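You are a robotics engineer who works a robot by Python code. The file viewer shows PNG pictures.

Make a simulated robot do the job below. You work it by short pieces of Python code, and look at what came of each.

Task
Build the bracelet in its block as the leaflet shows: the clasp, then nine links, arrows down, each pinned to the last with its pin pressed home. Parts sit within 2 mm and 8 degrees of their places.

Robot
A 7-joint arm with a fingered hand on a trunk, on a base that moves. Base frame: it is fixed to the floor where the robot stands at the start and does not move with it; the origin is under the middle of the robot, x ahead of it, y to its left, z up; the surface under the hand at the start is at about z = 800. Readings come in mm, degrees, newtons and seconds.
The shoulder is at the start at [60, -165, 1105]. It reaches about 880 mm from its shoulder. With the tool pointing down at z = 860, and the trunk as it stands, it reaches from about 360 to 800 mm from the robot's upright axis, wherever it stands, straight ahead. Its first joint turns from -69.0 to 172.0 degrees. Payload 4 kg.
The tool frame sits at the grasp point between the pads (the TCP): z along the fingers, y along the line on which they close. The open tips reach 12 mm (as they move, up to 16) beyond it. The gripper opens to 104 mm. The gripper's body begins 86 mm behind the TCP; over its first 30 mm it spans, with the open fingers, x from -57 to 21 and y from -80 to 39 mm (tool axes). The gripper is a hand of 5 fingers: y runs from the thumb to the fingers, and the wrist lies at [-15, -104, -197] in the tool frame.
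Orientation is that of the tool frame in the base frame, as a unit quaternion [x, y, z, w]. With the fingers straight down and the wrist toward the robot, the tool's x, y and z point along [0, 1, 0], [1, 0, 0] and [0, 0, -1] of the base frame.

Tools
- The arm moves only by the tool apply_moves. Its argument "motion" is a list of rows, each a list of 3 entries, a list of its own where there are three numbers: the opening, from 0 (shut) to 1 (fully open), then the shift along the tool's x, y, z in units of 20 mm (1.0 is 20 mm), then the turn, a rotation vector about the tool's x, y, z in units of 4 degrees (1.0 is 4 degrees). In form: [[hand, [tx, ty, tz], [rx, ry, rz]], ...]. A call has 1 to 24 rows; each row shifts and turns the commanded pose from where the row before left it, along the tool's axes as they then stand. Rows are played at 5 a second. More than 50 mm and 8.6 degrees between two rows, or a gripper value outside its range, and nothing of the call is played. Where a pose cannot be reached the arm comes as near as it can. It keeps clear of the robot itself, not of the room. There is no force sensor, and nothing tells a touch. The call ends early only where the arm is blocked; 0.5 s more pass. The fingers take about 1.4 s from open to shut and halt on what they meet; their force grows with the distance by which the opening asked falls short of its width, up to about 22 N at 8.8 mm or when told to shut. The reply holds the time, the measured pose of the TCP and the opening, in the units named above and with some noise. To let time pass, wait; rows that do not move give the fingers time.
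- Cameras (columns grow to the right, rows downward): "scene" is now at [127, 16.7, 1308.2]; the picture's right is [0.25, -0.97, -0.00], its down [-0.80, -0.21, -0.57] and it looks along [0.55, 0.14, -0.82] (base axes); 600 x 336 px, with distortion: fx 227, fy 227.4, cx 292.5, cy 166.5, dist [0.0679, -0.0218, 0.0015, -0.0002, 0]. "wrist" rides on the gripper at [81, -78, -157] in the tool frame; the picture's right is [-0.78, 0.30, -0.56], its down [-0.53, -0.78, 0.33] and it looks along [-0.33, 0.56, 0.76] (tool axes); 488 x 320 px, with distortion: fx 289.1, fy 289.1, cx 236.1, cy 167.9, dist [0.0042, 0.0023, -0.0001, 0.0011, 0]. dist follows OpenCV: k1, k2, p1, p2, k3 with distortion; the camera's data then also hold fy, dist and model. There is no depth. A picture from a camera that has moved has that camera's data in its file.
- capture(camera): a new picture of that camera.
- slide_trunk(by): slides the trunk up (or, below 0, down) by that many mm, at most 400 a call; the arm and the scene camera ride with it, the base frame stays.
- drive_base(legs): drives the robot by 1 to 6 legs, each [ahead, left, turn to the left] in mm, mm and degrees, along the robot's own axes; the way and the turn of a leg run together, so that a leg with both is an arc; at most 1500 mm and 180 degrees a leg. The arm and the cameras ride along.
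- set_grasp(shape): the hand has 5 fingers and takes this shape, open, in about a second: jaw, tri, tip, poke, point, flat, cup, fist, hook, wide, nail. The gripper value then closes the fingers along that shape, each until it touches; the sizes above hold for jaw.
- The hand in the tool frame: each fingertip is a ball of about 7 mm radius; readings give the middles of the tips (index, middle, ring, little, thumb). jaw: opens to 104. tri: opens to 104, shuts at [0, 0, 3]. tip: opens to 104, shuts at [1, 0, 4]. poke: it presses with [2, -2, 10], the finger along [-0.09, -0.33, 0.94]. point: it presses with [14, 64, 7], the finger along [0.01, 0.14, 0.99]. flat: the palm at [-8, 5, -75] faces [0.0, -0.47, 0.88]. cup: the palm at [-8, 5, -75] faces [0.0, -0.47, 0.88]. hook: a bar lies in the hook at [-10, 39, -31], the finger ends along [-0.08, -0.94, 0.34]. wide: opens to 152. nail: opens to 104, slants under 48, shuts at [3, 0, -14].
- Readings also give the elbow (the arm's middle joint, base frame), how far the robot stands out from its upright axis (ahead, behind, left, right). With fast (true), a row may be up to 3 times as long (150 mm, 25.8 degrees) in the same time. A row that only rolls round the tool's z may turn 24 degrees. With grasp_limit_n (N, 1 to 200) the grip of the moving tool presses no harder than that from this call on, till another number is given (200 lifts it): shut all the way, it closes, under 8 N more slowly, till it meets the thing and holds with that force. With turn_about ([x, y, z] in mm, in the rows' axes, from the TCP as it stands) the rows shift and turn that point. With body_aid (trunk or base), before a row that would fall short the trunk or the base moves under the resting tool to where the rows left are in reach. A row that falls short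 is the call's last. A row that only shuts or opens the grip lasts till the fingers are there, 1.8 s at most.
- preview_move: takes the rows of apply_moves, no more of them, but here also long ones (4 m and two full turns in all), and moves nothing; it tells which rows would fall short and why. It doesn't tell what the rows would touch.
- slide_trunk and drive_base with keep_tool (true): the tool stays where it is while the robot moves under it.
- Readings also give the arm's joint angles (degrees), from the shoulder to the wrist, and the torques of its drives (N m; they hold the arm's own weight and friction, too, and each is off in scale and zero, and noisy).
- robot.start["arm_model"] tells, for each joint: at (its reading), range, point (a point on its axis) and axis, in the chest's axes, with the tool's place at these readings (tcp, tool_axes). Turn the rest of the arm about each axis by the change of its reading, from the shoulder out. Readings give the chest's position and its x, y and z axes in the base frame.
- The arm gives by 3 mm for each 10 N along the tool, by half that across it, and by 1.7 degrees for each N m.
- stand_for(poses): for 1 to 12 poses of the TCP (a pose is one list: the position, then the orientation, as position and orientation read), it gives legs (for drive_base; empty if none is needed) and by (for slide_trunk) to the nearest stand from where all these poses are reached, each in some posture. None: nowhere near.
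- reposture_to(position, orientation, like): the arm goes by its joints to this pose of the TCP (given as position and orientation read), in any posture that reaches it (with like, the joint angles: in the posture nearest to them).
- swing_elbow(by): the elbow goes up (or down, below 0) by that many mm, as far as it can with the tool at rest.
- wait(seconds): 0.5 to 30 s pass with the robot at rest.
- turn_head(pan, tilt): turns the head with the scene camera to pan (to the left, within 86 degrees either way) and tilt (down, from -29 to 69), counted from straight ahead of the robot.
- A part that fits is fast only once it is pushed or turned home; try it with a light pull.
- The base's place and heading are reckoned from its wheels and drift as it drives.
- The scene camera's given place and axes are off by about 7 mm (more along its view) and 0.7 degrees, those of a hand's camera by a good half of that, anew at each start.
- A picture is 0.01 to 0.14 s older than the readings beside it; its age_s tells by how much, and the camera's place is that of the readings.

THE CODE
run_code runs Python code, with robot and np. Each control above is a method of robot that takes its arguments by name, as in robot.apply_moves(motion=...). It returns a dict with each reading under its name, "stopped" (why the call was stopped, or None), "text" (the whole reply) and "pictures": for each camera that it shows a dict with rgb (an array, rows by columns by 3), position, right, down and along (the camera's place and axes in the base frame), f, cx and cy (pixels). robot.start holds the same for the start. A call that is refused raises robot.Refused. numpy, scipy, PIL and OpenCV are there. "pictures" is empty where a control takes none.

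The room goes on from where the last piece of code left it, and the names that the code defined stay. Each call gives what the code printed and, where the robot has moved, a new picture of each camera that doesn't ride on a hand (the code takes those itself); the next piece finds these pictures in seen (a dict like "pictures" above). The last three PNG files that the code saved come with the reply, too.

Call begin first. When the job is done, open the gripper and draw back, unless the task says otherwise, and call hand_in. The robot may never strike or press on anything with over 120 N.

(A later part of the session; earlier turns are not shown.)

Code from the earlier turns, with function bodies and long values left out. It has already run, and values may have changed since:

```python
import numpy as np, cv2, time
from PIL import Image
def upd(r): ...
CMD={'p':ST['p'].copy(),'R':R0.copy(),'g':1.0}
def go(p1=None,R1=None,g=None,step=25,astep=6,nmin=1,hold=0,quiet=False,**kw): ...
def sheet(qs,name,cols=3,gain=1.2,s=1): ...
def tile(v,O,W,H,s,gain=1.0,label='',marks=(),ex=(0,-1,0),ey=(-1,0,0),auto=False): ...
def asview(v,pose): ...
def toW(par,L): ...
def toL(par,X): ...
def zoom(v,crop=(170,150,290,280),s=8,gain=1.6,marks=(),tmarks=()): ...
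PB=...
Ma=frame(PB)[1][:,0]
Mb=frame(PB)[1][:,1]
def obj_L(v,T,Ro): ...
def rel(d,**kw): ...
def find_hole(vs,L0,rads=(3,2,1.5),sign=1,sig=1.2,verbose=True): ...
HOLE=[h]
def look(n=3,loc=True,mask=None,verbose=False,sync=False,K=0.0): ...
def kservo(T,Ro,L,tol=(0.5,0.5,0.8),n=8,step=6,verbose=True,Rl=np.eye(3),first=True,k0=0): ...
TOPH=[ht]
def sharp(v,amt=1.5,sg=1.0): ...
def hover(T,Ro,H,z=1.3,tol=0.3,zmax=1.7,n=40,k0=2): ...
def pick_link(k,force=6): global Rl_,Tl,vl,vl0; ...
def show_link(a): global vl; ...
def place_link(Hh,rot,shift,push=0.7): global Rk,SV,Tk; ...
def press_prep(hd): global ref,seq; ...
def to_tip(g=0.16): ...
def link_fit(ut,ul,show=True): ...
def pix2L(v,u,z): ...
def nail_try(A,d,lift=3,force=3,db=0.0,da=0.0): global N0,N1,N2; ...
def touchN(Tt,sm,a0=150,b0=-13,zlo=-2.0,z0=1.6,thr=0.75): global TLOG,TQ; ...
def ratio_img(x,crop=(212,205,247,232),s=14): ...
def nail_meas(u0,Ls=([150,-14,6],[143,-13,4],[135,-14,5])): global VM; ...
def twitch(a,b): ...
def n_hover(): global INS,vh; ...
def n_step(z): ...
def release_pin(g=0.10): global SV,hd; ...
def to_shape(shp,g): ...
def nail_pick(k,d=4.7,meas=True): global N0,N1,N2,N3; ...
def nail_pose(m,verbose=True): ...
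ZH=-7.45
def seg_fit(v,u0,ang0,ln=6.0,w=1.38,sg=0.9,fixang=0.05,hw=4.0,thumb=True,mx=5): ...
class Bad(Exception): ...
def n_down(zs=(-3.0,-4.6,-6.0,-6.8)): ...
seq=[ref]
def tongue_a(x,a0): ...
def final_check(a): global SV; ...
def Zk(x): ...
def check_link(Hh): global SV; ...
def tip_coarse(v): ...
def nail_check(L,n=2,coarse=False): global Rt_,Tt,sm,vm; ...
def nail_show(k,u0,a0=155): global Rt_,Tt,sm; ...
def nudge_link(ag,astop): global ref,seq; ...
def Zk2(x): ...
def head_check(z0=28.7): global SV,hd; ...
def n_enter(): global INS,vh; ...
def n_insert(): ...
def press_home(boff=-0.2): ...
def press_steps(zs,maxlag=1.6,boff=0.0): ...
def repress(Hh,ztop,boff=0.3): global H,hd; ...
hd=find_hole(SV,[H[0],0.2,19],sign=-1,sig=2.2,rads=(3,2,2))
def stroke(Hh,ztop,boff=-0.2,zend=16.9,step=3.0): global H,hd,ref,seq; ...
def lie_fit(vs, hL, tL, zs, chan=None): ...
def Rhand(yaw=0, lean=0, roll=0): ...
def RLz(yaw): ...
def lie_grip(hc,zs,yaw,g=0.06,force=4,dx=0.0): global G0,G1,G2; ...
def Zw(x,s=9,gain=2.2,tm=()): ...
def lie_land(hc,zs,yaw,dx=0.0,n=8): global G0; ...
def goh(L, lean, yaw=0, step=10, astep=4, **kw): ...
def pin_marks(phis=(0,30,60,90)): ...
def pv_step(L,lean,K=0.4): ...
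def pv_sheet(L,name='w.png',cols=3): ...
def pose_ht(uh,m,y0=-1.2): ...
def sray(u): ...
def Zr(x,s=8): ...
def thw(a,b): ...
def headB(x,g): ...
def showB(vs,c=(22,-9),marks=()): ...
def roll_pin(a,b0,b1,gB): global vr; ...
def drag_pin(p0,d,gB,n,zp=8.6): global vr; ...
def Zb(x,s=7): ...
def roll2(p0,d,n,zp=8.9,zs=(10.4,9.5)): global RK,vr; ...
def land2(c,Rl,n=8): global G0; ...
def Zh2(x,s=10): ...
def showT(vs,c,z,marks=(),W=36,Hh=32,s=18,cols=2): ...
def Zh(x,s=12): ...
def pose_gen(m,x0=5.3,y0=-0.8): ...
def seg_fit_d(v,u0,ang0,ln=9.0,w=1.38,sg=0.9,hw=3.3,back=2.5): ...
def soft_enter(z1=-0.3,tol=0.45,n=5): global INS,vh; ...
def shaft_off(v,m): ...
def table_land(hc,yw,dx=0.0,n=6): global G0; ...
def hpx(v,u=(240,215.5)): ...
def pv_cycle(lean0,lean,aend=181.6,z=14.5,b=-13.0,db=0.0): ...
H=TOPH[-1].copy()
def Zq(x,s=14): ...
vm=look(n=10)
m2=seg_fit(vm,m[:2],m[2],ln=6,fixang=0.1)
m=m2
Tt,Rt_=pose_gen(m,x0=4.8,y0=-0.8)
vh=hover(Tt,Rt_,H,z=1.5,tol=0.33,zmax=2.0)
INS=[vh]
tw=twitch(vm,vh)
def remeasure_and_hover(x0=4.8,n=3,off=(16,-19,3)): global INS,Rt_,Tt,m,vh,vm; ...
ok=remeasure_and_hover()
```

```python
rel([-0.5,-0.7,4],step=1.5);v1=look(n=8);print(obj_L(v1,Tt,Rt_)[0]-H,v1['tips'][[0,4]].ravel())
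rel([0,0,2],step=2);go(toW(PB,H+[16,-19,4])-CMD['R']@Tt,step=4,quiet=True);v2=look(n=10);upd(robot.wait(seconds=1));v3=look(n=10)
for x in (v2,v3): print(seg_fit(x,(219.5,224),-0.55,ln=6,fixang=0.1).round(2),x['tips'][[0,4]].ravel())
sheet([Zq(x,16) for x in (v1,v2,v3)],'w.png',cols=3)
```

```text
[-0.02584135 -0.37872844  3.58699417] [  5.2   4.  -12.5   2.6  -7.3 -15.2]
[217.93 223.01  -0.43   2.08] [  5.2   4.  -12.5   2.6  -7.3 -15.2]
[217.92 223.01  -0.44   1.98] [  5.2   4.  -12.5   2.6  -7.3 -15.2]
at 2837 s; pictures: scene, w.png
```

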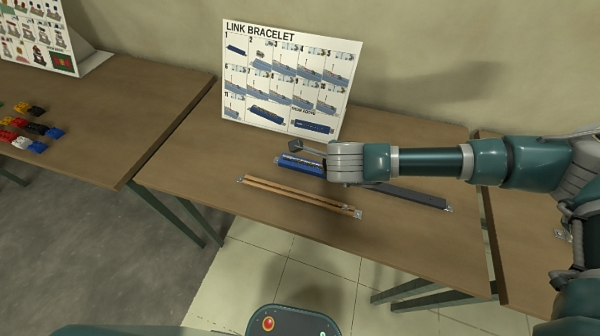

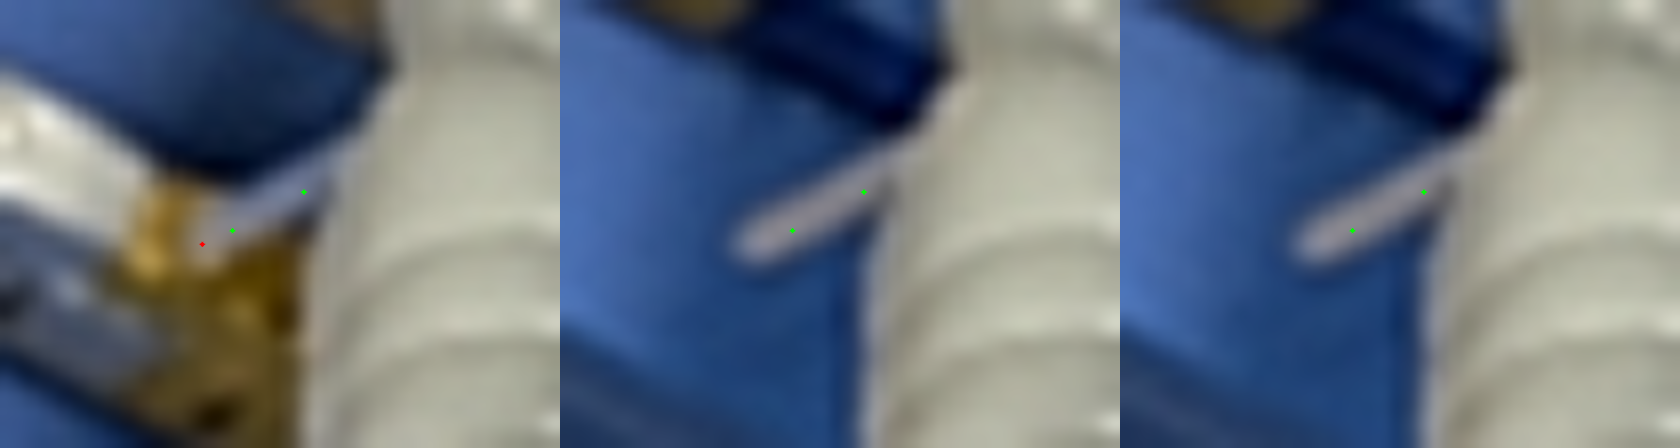

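```python
m=seg_fit(v3,(217.9,223.0),-0.44,ln=7,fixang=0.1);Tt,Rt_=pose_gen(m,x0=4.8,y0=-0.8)
C0=np.array([160,-12.0,0])
v=kservo(Tt,Rt_,C0+[0,0,8],tol=(1.5,1.5,1),n=3,step=6,verbose=False);v=kservo(Tt,Rt_,C0+[0,0,3.6],tol=(1.5,1.5,0.5),n=4,step=2,verbose=False,first=False,k0=1);vt=look(n=8)
m=seg_fit(vt,m[:2],m[2],ln=7,fixang=0.1);print(m.round(2),(obj_L(vt,Tt,Rt_)[0]-C0).round(2),vt['tq'][:3]);TS=[vt]
for z in (2.7,2.2,1.7,1.2,0.7,0.2,-0.3):
    go(toW(PB,C0+[0,0,z])-vt['Rt']@Tt,step=1,quiet=True);x=look(n=8);TS.append(x);mx=seg_fit(x,m[:2],m[2],ln=7,fixang=0.1);X=toW(PB,pix2L(x,mx[:2],0.0))
    print(z,(obj_L(x,Tt,Rt_)[0]-C0).round(2),mx.round(2),twitch(vt,x).round(2),x['tq'][:3],'if touching',(x['Rt'].T@(X-x['pt'])).round(2))
    if np.linalg.norm(mx[:2]-m[:2])>0.6 or np.nanmax(abs(twitch(vt,x)))>0.45: break
sheet([Zq(x,12) for x in TS[-4:]],'w.png',cols=4)
```

```text
tip [ 4.11 -1.62 13.82] head [ 4.91 -0.75 -7.45] [233.8 215.4] tilt [-2.3 -2.2  0. ] chi [0.  0.  0.1 0.1 0.1 0. ]
[218.5  222.95  -0.5    2.53] [-0.49  0.49  3.36] [17.85, 0.48, 7.4]
2.7 [-0.29  0.04  2.51] [218.6  222.91  -0.49   2.  ] [ 0.04 -0.02 -0.   -0.01] [17.68, 0.9, 7.38] if touching [ 2.5  -0.14 16.33]
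2.2 [-0.13 -0.2   1.85] [218.48 222.96  -0.48   1.91] [ 0.09  0.    0.02 -0.03] [17.95, 0.65, 7.48] if touching [ 2.88 -0.52 15.67]
1.7 [-0.13 -0.16  1.89] [218.5  222.97  -0.49   1.89] [ 0.09  0.02  0.02 -0.02] [17.9, 0.71, 7.36] if touching [ 2.85 -0.5  15.71]
1.2 [-0.15 -0.17  1.89] [218.62 222.91  -0.48   1.93] [ 0.1   0.02  0.01 -0.05] [17.74, 0.54, 7.34] if touching [ 2.77 -0.41 15.71]
0.7 [ 0.03 -0.6   1.18] [218.71 222.87  -0.49   2.33] [ 0.14  0.06  0.04 -0.05] [17.16, 0.73, 7.21] if touching [ 3.04 -0.68 15.  ]
0.2 [ 0.11 -0.56  0.6 ] [218.31 222.76  -0.44   2.11] [ 0.18  0.08  0.12 -0.08] [17.74, 1.05, 7.2] if touching [ 3.64 -1.01 14.42]
-0.3 [ 0.17 -0.5   0.62] [218.36 222.8   -0.45   2.07] [ 0.17  0.07  0.12 -0.07] [17.85, 0.64, 7.35] if touching [ 3.58 -1.01 14.45]
at 2848 s; pictures: scene, w.png
```

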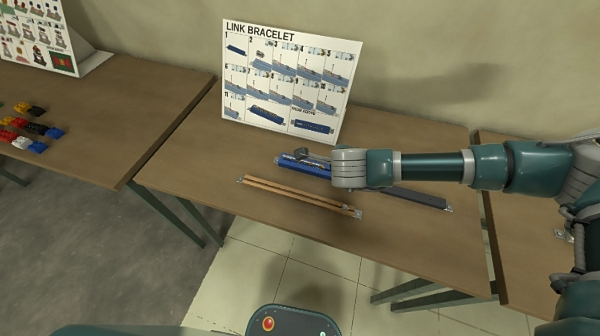

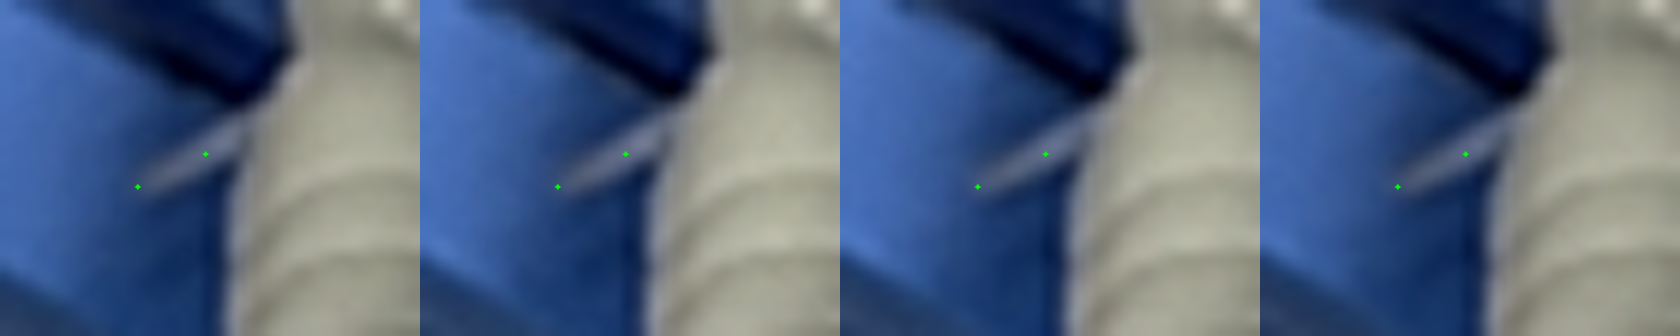

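```python
for z in (-0.7,-1.1):
    go(toW(PB,C0+[0,0,z])-vt['Rt']@Tt,step=1,quiet=True);x=look(n=8);TS.append(x);mx=seg_fit(x,m[:2],m[2],ln=7,fixang=0.1);X=toW(PB,pix2L(x,mx[:2],0.0));l=obj_L(x,Tt,Rt_)[0]-C0
    print(z,l.round(2),mx.round(2),twitch(vt,x).round(2),x['tq'][:3],'if touching',(x['Rt'].T@(X-x['pt'])).round(2))
    if np.linalg.norm(mx[:2]-m[:2])>0.6 or np.nanmax(abs(twitch(vt,x)))>0.45 or l[2]<0.0: break
sheet([Zq(x,12) for x in TS[-3:]],'w.png',cols=3)
```

```text
-0.7 [ 0.15 -0.5   0.62] [218.35 222.82  -0.46   1.95] [ 0.18  0.08  0.13 -0.07] [17.66, 0.31, 7.4] if touching [ 3.58 -1.03 14.44]
-1.1 [ 0.07 -0.79  0.62] [218.6  222.48  -0.44   2.26] [ 0.17  0.07  0.09 -0.09] [16.95, 1.29, 6.88] if touching [ 3.48 -0.7  14.46]
at 2850 s; pictures: scene, w.png
```

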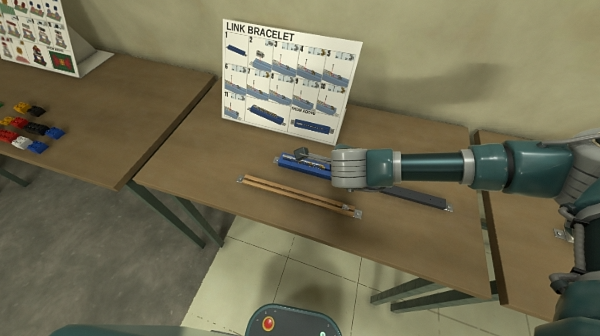

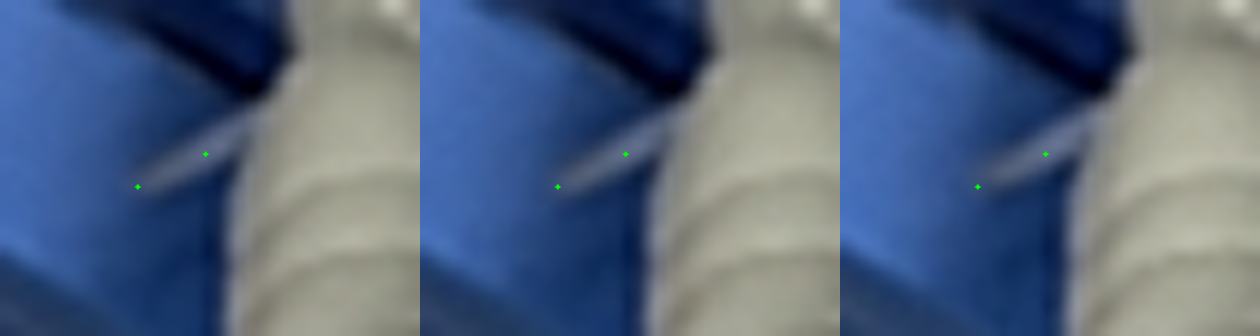

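```python
ZH0=ZH;ZH=-6.85
rel([0,0,5],step=2);rel([0,0,18],step=5);SV=[]
for L in ((H[0]+30,-25,22),(H[0]+70,0,24),(H[0]+55,35,24),(H[0]+30,10,24)):
    go(toW(PB,L)-CMD['R']@Tt,step=8,quiet=True);SV.append(look(n=6,K=0.4))
ht=find_hole(SV,[H[0],H[1],13.9]);hg=find_hole(SV,[H[0]+12,0,7.7]);print(H,ht,hg)
sheet([tile(asview(v,v['pose']),toW(PB,[H[0],0,13.9]),40,20,14,ex=Ma,ey=-Mb,auto=True,marks=[toW(PB,H)]) for v in SV],'w.png',cols=2)
```

```text
hole [118.97  -0.25  14.08] [0.17, 0.05, 0.08, 0.11]
hole [130.96  -0.08   7.37] [0.09, 0.13, 0.11, 0.04]
[119.03048108  -0.24957723  13.9       ] [118.97150266  -0.25014697  14.07722553] [130.95857295  -0.0811348    7.3741977 ]
at 2860 s; pictures: scene, w.png
```

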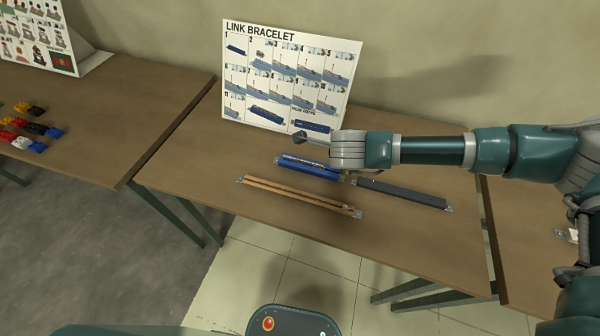

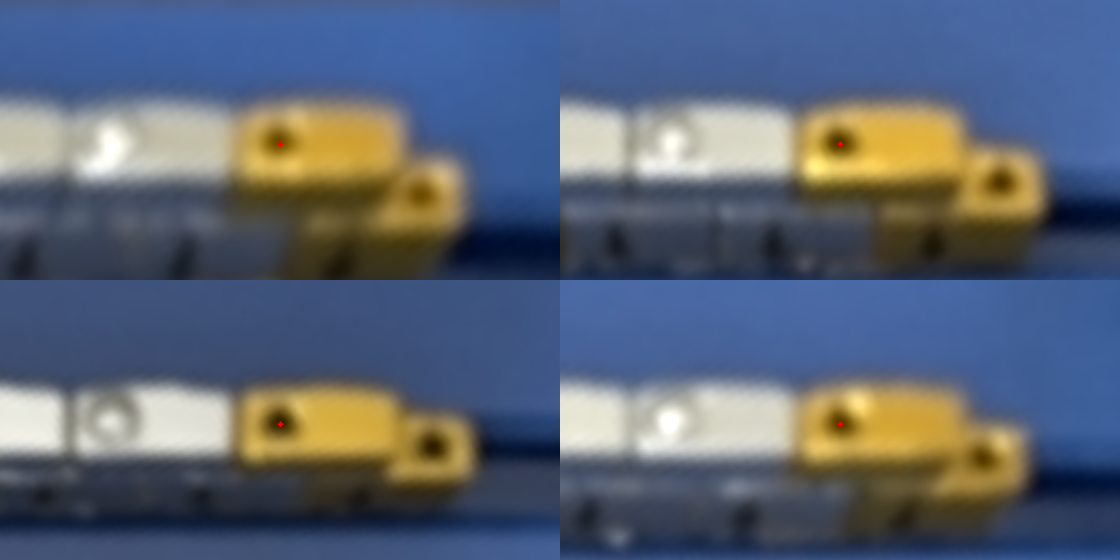

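```python
H=np.array([119.0,-0.25,13.9])
go(toW(PB,H+[18,-21,4])-CMD['R']@Tt,step=6,quiet=True);vm=look(n=10,K=0.4)
m=seg_fit(vm,(218.2,222.9),-0.45,ln=7,fixang=0.1);print(m.round(2),vm['tips'][[0,4]].ravel());Tt,Rt_=pose_gen(m,x0=4.8,y0=-0.8)
v=kservo(Tt,Rt_,H+[0,0,5.5],tol=(.8,.8,1),n=3,step=5)
vh=hover(Tt,Rt_,H,z=1.8,tol=0.33,zmax=2.1);INS=[vh];tw=twitch(vm,vh);print('twitch',tw.round(2),(obj_L(vh,Tt,Rt_)[0]-H).round(2),vh['tq'][:3])
sheet([Zq(x,16) for x in (vm,v,vh)],'w.png',cols=3)
```

```text
[217.49 222.92  -0.45   1.91] [  5.2   4.  -12.5   2.6  -7.3 -15.2]
tip [ 4.2  -1.45 14.42] head [ 4.98 -0.72 -6.85] [233.2 215.5] tilt [-2.  -2.1  0. ] chi [ 0.  -0.   0.1  0.2  0.1  0. ]
 servo [[0.22, 1.07, 0.09], [1.18, -0.52, -0.4], [-0.05, -0.05, 0.16]] rot [-0.3 -0.5 -0.2] sd [0.05 0.04 0.12]
 hover 17 [[0.9, -0.63, 1.97], [0.51, 0.87, 1.84], [-0.28, 0.17, 1.98]] mean [-0.07 -0.32  1.84] sd [0.56 0.58 0.37]
twitch [-0.18  0.08 -0.53 -0.15] [-0.26  0.13  1.92] [18.97, 0.52, 8.04]
at 2888 s; pictures: scene, w.png
```

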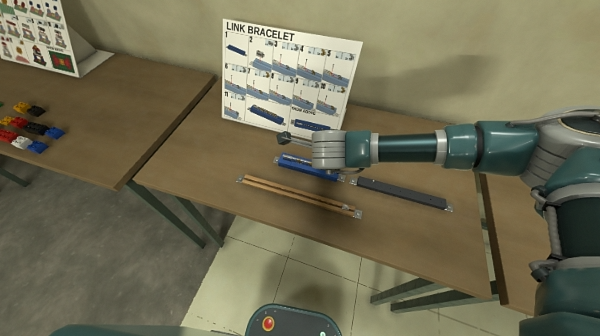

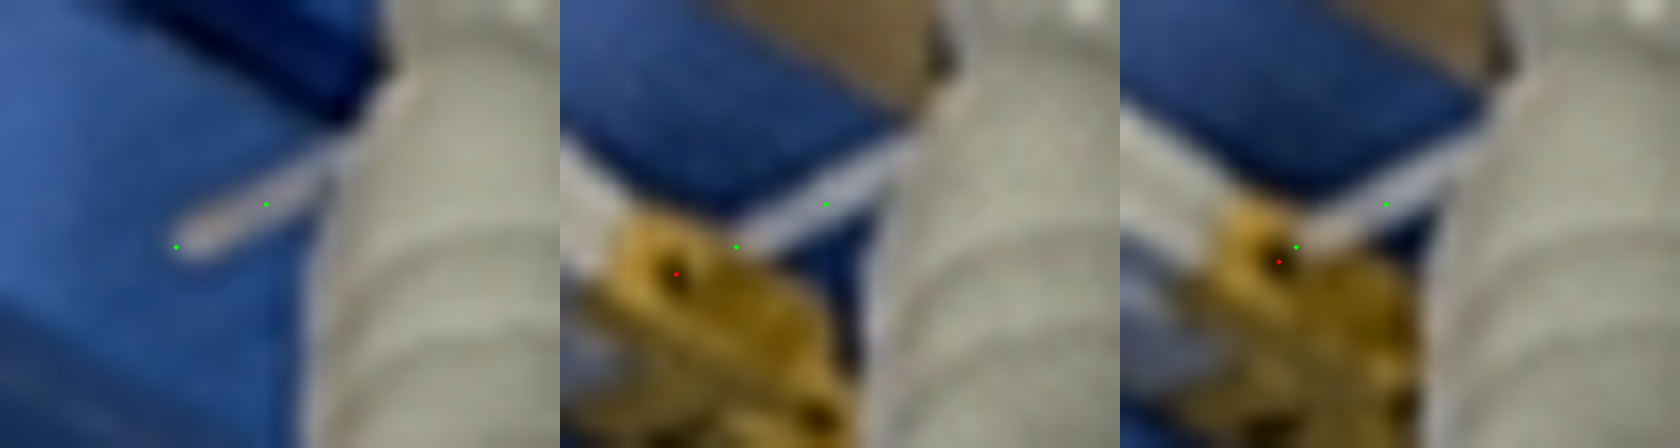

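```python
def creep_in(n=40,tol=0.45,zin=-0.7):
    global INS
    v=INS[-1];log=[]
    for i in range(n):
        e=obj_L(v,Tt,Rt_)[0]-H;lat=np.hypot(e[0],e[1]);ec=toL(PB,CMD['p']+v['Rt']@Tt)-H
        log.append(np.r_[e,ec[2]].round(2).tolist())
        if e[2]<zin: break
        if e[2]<0.35 and e[2]-ec[2]>1.6: print('held up');break
        if lat<tol or (e[2]<0.0 and lat<0.8): d=np.array([-0.3*e[0],-0.3*e[1],-0.7])
        elif e[2]<0.5: d=np.array([-0.5*e[0],-0.5*e[1],1.0])
        else: d=np.array([-0.6*e[0],-0.6*e[1],np.clip(1.0-e[2],-0.4,0.3)])
        rel(d,step=2);v=look(n=3);INS.append(v)
        tw=twitch(vh,v)
        if np.nanmax(abs(tw))>0.6: print('twitch',tw.round(2));e=obj_L(v,Tt,Rt_)[0]-H;log.append(e.round(2).tolist());break
    print(log);return e
e=creep_in()
sheet([Zq(x,14) for x in INS[-3:]],'w.png',cols=3);print(INS[-1]['tq'][:3])
```

```text
[[-0.26, 0.13, 1.92, 1.83], [-0.33, 0.67, 1.13, 1.13], [-0.17, 0.47, 0.65, 1.0], [-0.09, 0.3, 1.21, 1.3], [-0.05, 0.3, 1.21, 0.6], [0.41, -0.86, 0.77, -0.1], [0.18, -0.05, 1.35, 0.13], [0.29, -0.27, -0.18, -0.57], [0.1, 0.22, -1.09, -1.27]]
[19.09, 0.61, 8.01]
at 2895 s; pictures: scene, w.png
```

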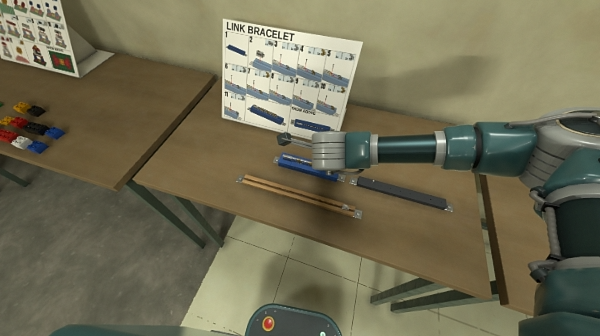

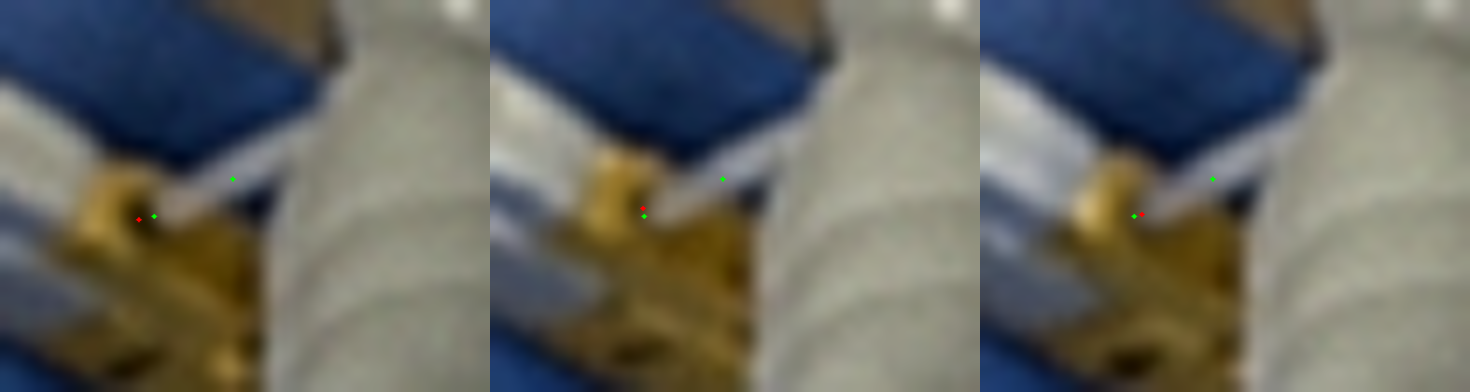

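```python
zz=n_down((-2.6,-4.2,-5.6));print(zz)
sheet([Zq(x,12) for x in INS[-4:]],'w.png',cols=4)
```

```text
-2.6 [ 1.12  0.26 -2.84] twitch [ 0.07 -0.06  0.07 -0.05] [18.96, 0.6, 7.95]
-4.2 [ 0.37 -0.27 -4.42] twitch [ 0.05 -0.05 -0.   -0.  ] [18.65, 0.2, 7.87]
-5.6 [ 0.23  0.23 -5.21] twitch [ 0.05 -0.04  0.04 -0.04] [19.14, 0.59, 7.71]
-5.211007923754119
at 2898 s; pictures: scene, w.png
```

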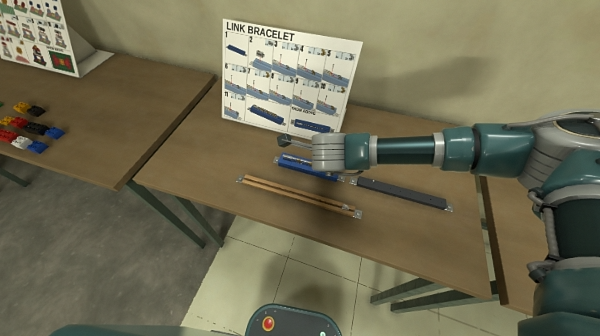

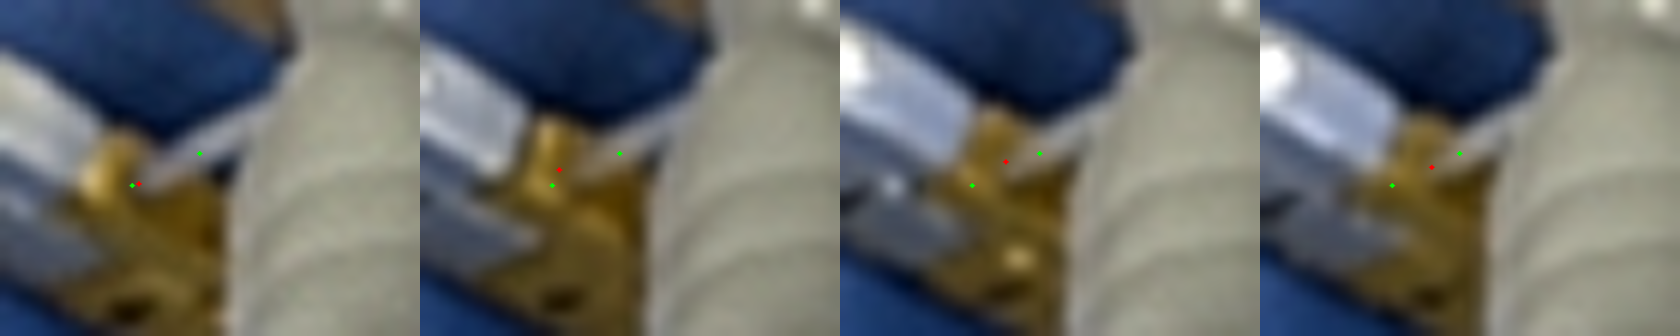

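```python
n_step(-6.3)
release_pin(0.12);ZH=ZH0
hg=find_hole(SV,[H[0]+12,0,7.7]);print(hd,hg)
```

```text
-6.3 [ 0.34  0.01 -5.52] twitch [ 0.05 -0.04  0.04 -0.09] [18.66, 0.59, 7.6]
hole [119.41  -0.46  30.05] [0.19, 0.26, 0.25]
hole [132.37  -0.28   7.38] [0.07, 0.16, 0.16, 0.08]
[119.40753158  -0.45669174  30.04544461] [132.37402376  -0.27537732   7.37507712]
at 2909 s; pictures: scene, w.png
```

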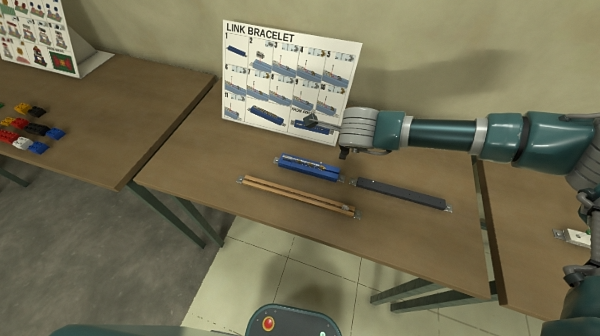

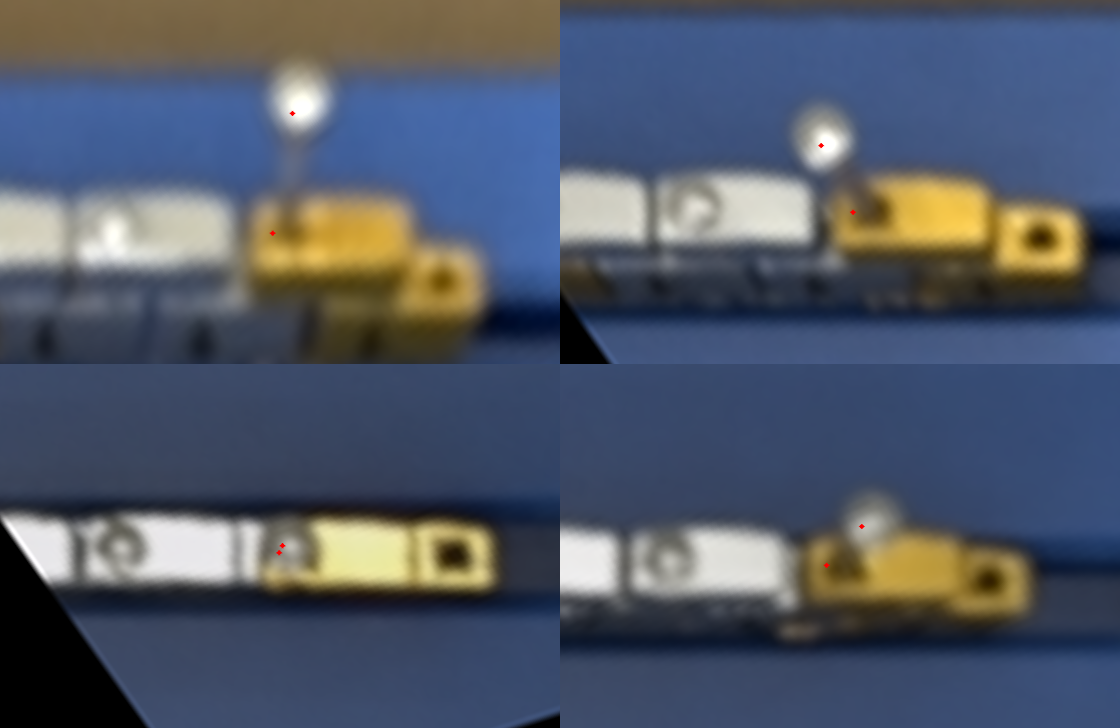

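```python
nudge_link(hg[0],131.0);hg=head_check();print(hd,hg)
```

```text
servo [[1.38, -0.44, 0.1], [-0.52, -0.54, 0.07]] rot [-0.3 -0.3 -0.2] sd [0.07 0.07 0.1 ]
[  97.   20. -138.  120. -162.   80.  -40.] [132.02  -0.62   7.6 ]
[143.67   0.     9.  ] [144.6   -0.26   8.62] finger [ 0.   -0.02] [ 3.2 -0.8  2.6] [18.34, -0.03, 5.18, 0.41]
   tongue [132.13  -0.49   7.6 ]
[143.12   0.     9.  ] [143.25   0.78   8.82] finger [0.02 0.04] [ 3.2 -0.8  2.6] [17.98, -0.2, 5.35, 0.35]
   tongue None
[142.57   0.     9.  ] [143.25   0.77   8.82] finger [0.01 0.05] [ 3.2 -0.8  2.6] [18.35, 0.38, 5.41, 0.48]
   tongue [132.07  -0.48   7.6 ]
[142.02   0.     9.  ] [143.27   0.79   8.85] finger [0.   0.04] [ 3.2 -0.8  2.6] [18.21, 0.33, 5.49, 0.37]
   tongue [132.12  -0.52   7.6 ]
[141.47   0.     9.  ] [142.17   1.04   8.82] finger [-0.09 -0.02] [ 3.2 -0.8  2.6] [18.27, -0.01, 5.65, 0.45]
   tongue [131.95  -0.56   7.6 ]
[140.92   0.     9.  ] [141.22   0.91   9.3 ] finger [-0.07 -0.03] [ 3.2 -0.8  2.6] [17.85, -0.2, 5.68, 0.45]
   tongue [131.39  -0.77   7.6 ]
[140.37   0.     9.  ] [141.12   0.91   9.54] finger [-0.1  -0.03] [ 3.2 -0.8  2.6] [18.63, 0.66, 5.57, 0.63]
   tongue [130.66  -0.53   7.6 ]
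[139.82   0.     9.  ] [140.22   0.3    9.13] finger [-0.04 -0.06] [ 3.2 -0.8  2.6] [18.53, 0.06, 5.94, 0.37]
   tongue [130.3   -0.64   7.6 ]
hole [117.91  -1.23  29.96] [0.03, 0.17, 0.12]
hole [130.88  -0.38   7.51] [0.04, 0.2, 0.19, 0.05]
[117.91003272  -1.22504802  29.96389787] [130.88211255  -0.37806934   7.51160986]
at 2941 s; pictures: scene, w2.png, w.png
```

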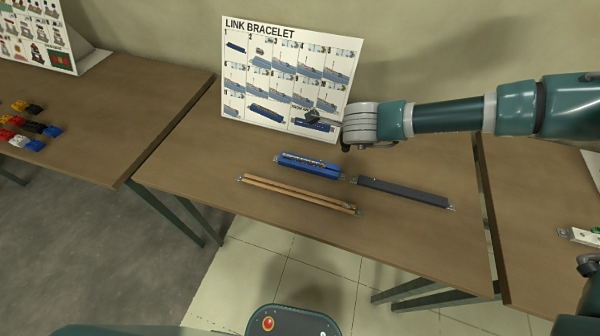

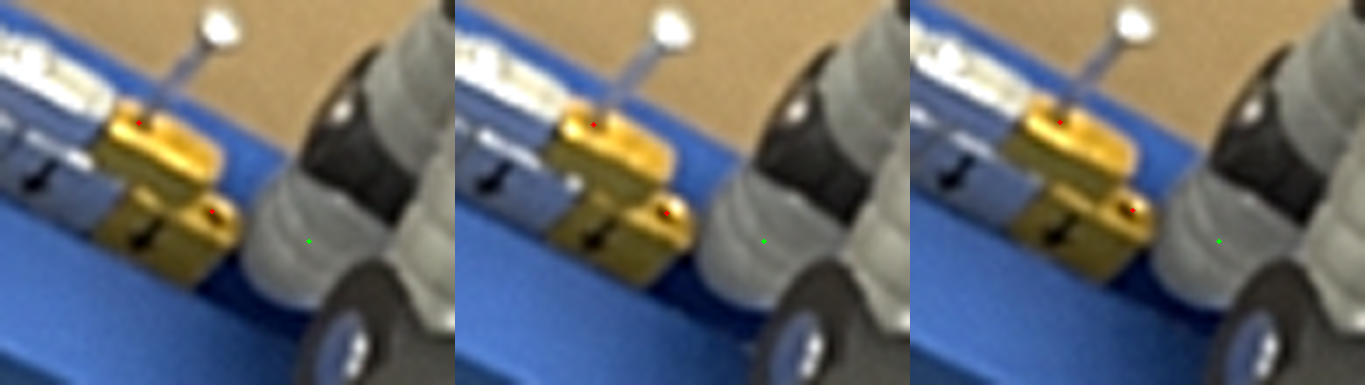

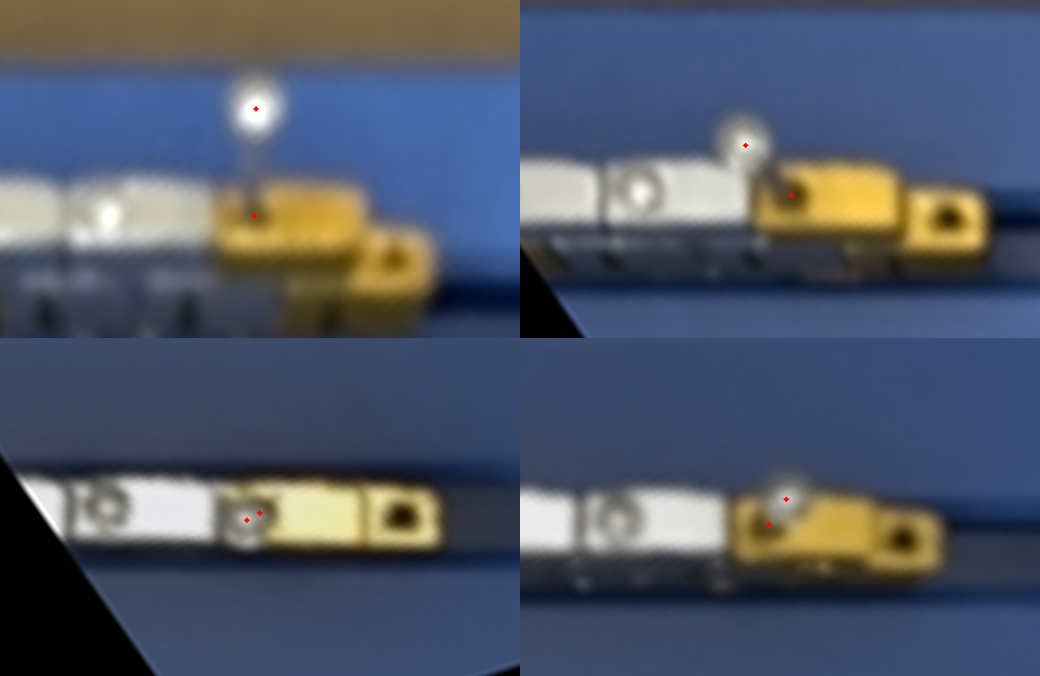

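```python
H=np.array([118.95,-0.35,13.9])
press_prep(hd)
ok=press_steps([36.0,34.8,33.3,31.3,29,26.5],maxlag=2.4);print(ok)
sheet([Zk(x) for x in seq[-6:]],'w.png',cols=3)
```

```text
servo [[-1.61, 0.29, -1.42], [0.67, 0.47, -0.04]] rot [-0.2 -0.3 -0.3] sd [0.06 0.06 0.11]
 servo [[-0.24, -0.07, -0.09]] rot [-0.2 -0.3 -0.3] sd [0.06 0.06 0.11]
[  93.   22. -127.  119. -160.   84.  -49.] [ 3.2 -0.8  2.6]
[117.91  -1.23  36.  ] [117.61  -0.76  36.58] finger [0.21 0.11] [1.6 0.1 3. ] [17.91, 0.37, 6.15, 0.62]
[117.94  -1.2   34.8 ] [117.88  -1.3   35.57] finger [-0.73  2.95] [ 2.6 -1.4  2. ] [17.71, 0.77, 5.97, 0.86]
[118.2   -0.98  33.3 ] [118.08  -1.74  34.95] finger [0.02 0.54] [2.4 0.3 3.2] [17.41, -0.33, 5.46, 1.15]
[118.55  -0.69  31.3 ] [118.78  -1.17  32.57] finger [-0.54  2.1 ] [ 1.3 -0.3  2.8] [16.99, -0.05, 5.51, 0.66]
[118.95  -0.35  29.  ] [118.86  -1.57  30.56] finger [-0.04  0.73] [1.8 2.4 3. ] [17.34, -0.04, 5.63, 0.71]
[118.95  -0.35  26.5 ] [118.51  -1.21  28.28] finger [ 0.33 -0.39] [2.5 3.  3.9] [16.64, 0.14, 5.34, 0.91]
True
at 2955 s; pictures: scene, w.png
```

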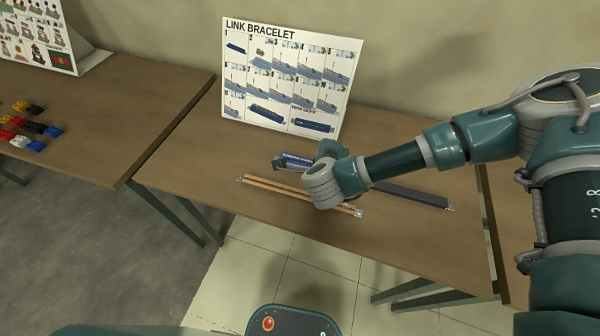

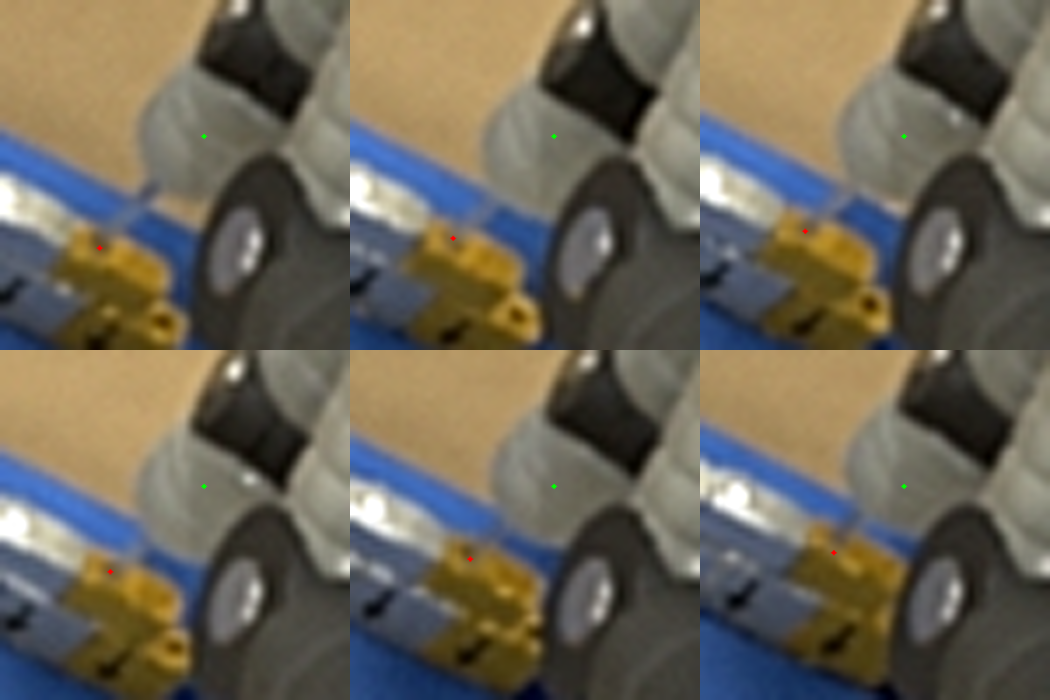

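```python
rel([0,0,6],step=3);rel([0,0,35],step=10)
hg=head_check(z0=20.5);print(hd,hg)
```

```text
hole [119.17   0.1   21.61] [0.04, 0.05]
hole [131.01  -0.11   7.53] [0.04, 0.14, 0.05, 0.11]
[119.17377636   0.1022847   21.61223906] [131.01082597  -0.11453318   7.53121022]
at 2964 s; pictures: scene, w.png
```

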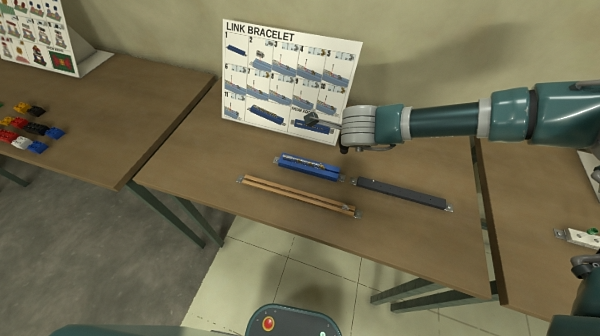

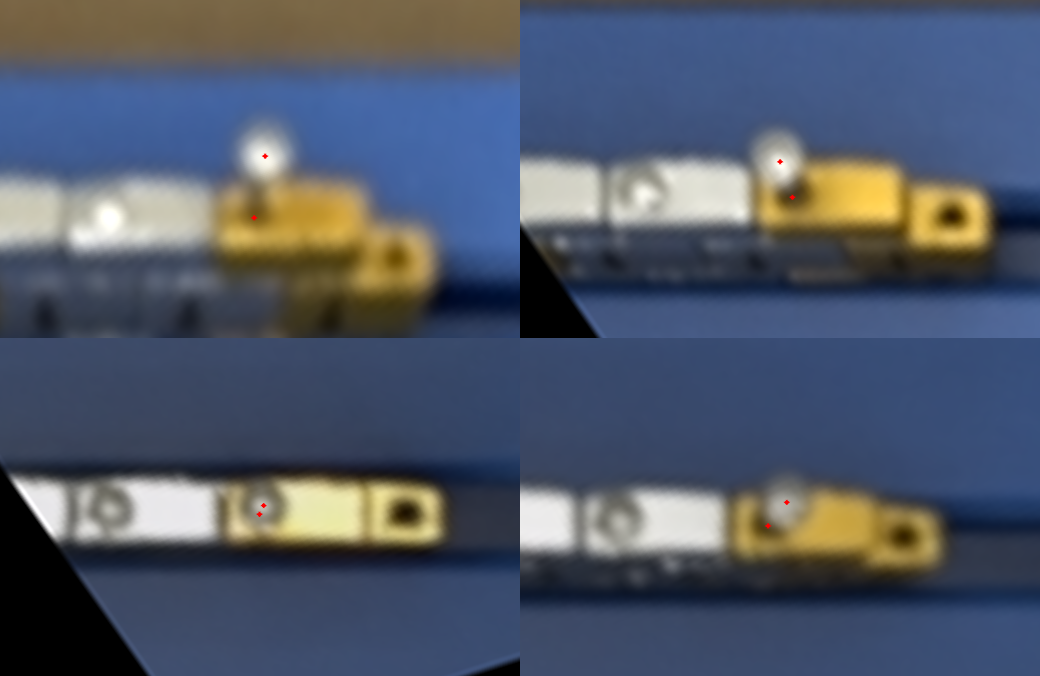

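```python
stroke([119.12,-0.05,13.9],21.6)
hg=final_check(H[0]);print(hg)
```

```text
servo [[0.35, -0.42, -0.32], [-0.73, -0.27, 1.13], [0.55, -0.3, 1.3], [-0.37, -0.97, 0.97], [0.43, 0.2, 0.48]] rot [-0.1  0.   0.2] sd [0.06 0.07 0.12]
[  92.   23. -127.  118. -162.   84.  -49.] [1.4 0.  2.7] ball px [-1.21  0.7 ] [18.4, -0.17, 6.36, 0.43]
[118.76   0.78  20.15] [-0.62  1.94] [ 1.  -0.1  3.8] [14.77, 0.05, 3.68, 1.0]
hole [131.    -0.08   7.51] [0.02, 0.2, 0.14, 0.12]
[130.99932743  -0.08234392   7.50632704]
at 2987 s; pictures: scene, w2.png, w.png
```

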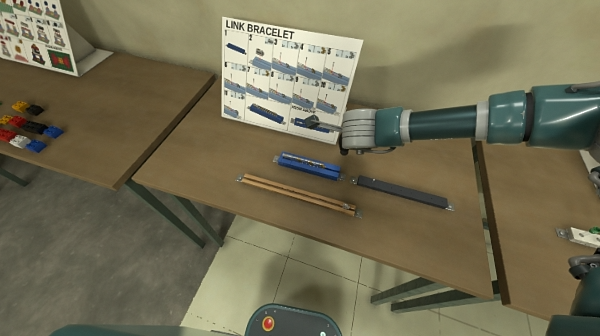

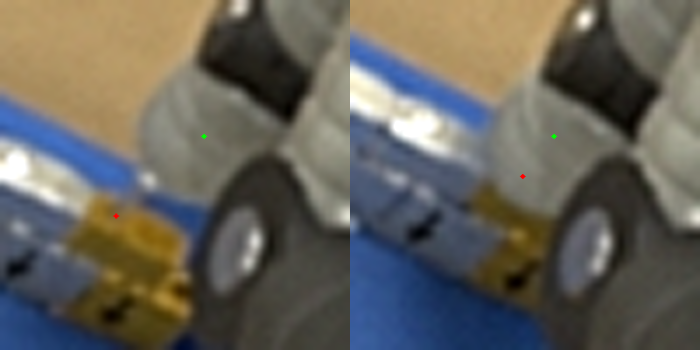

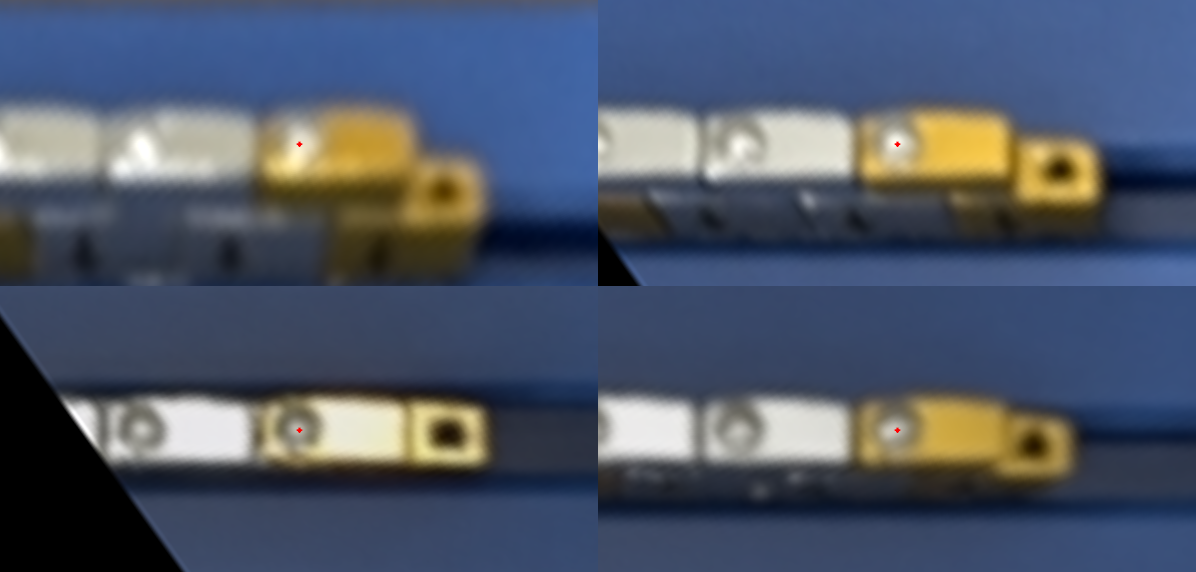

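```python
HOLE[-1]=hg;to_tip();pick_link(8);show_link(HOLE[-1][0]+20)
```

```text
[[0.9, 15.2, 4.2], [-9.6, -4.2, -46.8], [-24.2, -7.7, -55.9], [-36.9, -8.3, -61.5], [0.1, -15.4, 3.1]]
 servo [[-1.15, -1.51, -0.42], [0.57, -0.16, 0.24]] rot [0.1 0.2 0.2] sd [0.11 0.08 0.17]
 servo [[0.66, -0.08, 0.34]] rot [0.1 0.2 0.2] sd [0.11 0.09 0.16]
[  2.3   3.7   3.3   1.3 -11.3   2.9] 0.0
at 3005 s; pictures: scene, w.png
```

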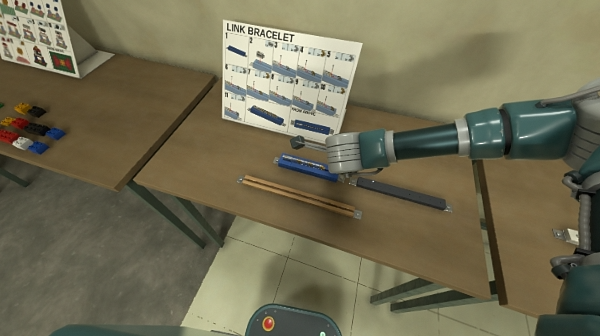

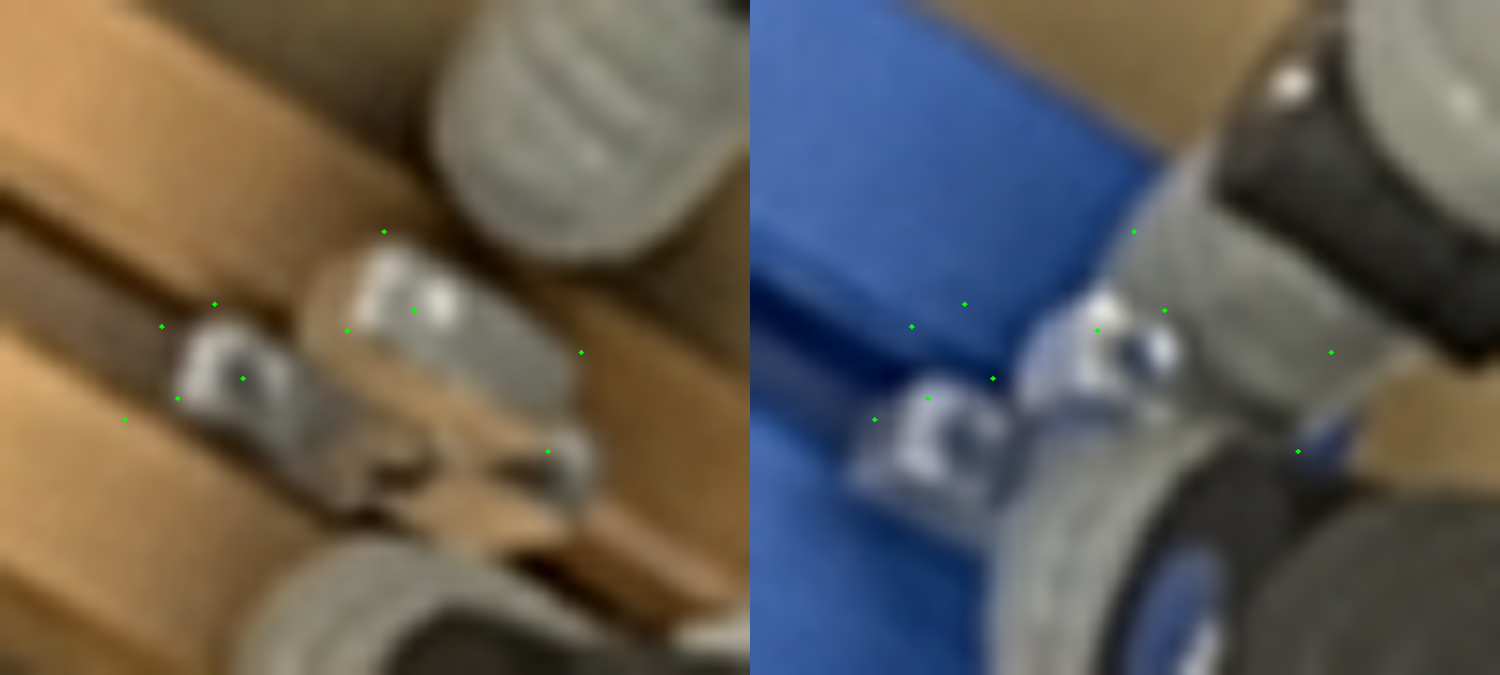

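```python
rot,shift=link_fit((1143,352),(966,442),show=True)
```

```text
shift [-0.2  -2.36 -0.03] rot [-4.4 -0.1  4.4] chi [ 0.2  0.2 -0.  -0.  -0.4  0.5 -0.1 -0.1 -0.1 -0.1]
at 3005 s; pictures: w.png
```

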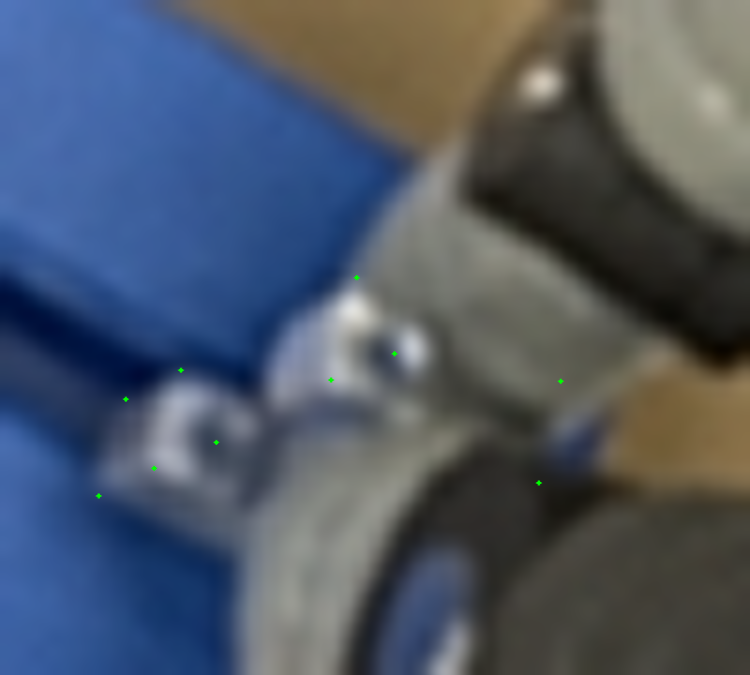

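```python
ok=place_link(HOLE[-1],rot,shift,push=0.7);print(ok)
if ok: ht,hg=check_link(HOLE[-1])
```

```text
servo [[-0.43, 0.11, -0.75]] rot [ 0.3 -0.   0.3] sd [0.06 0.05 0.12]
[142.09  -0.76  18.85] [139.23  -0.99  13.99] [134.38  -0.25  14.27] [132.5   -0.32  14.33] [130.05  -0.07  13.72] True
hole [130.76   0.13  14.01] [0.01, 0.04, 0.1, 0.06]
hole [142.7    0.18   7.41] [0.06, 0.28, 0.28, 0.11]
offset to previous tongue [-0.24  0.21  6.51]
at 3024 s; pictures: scene, w2.png, w.png
```

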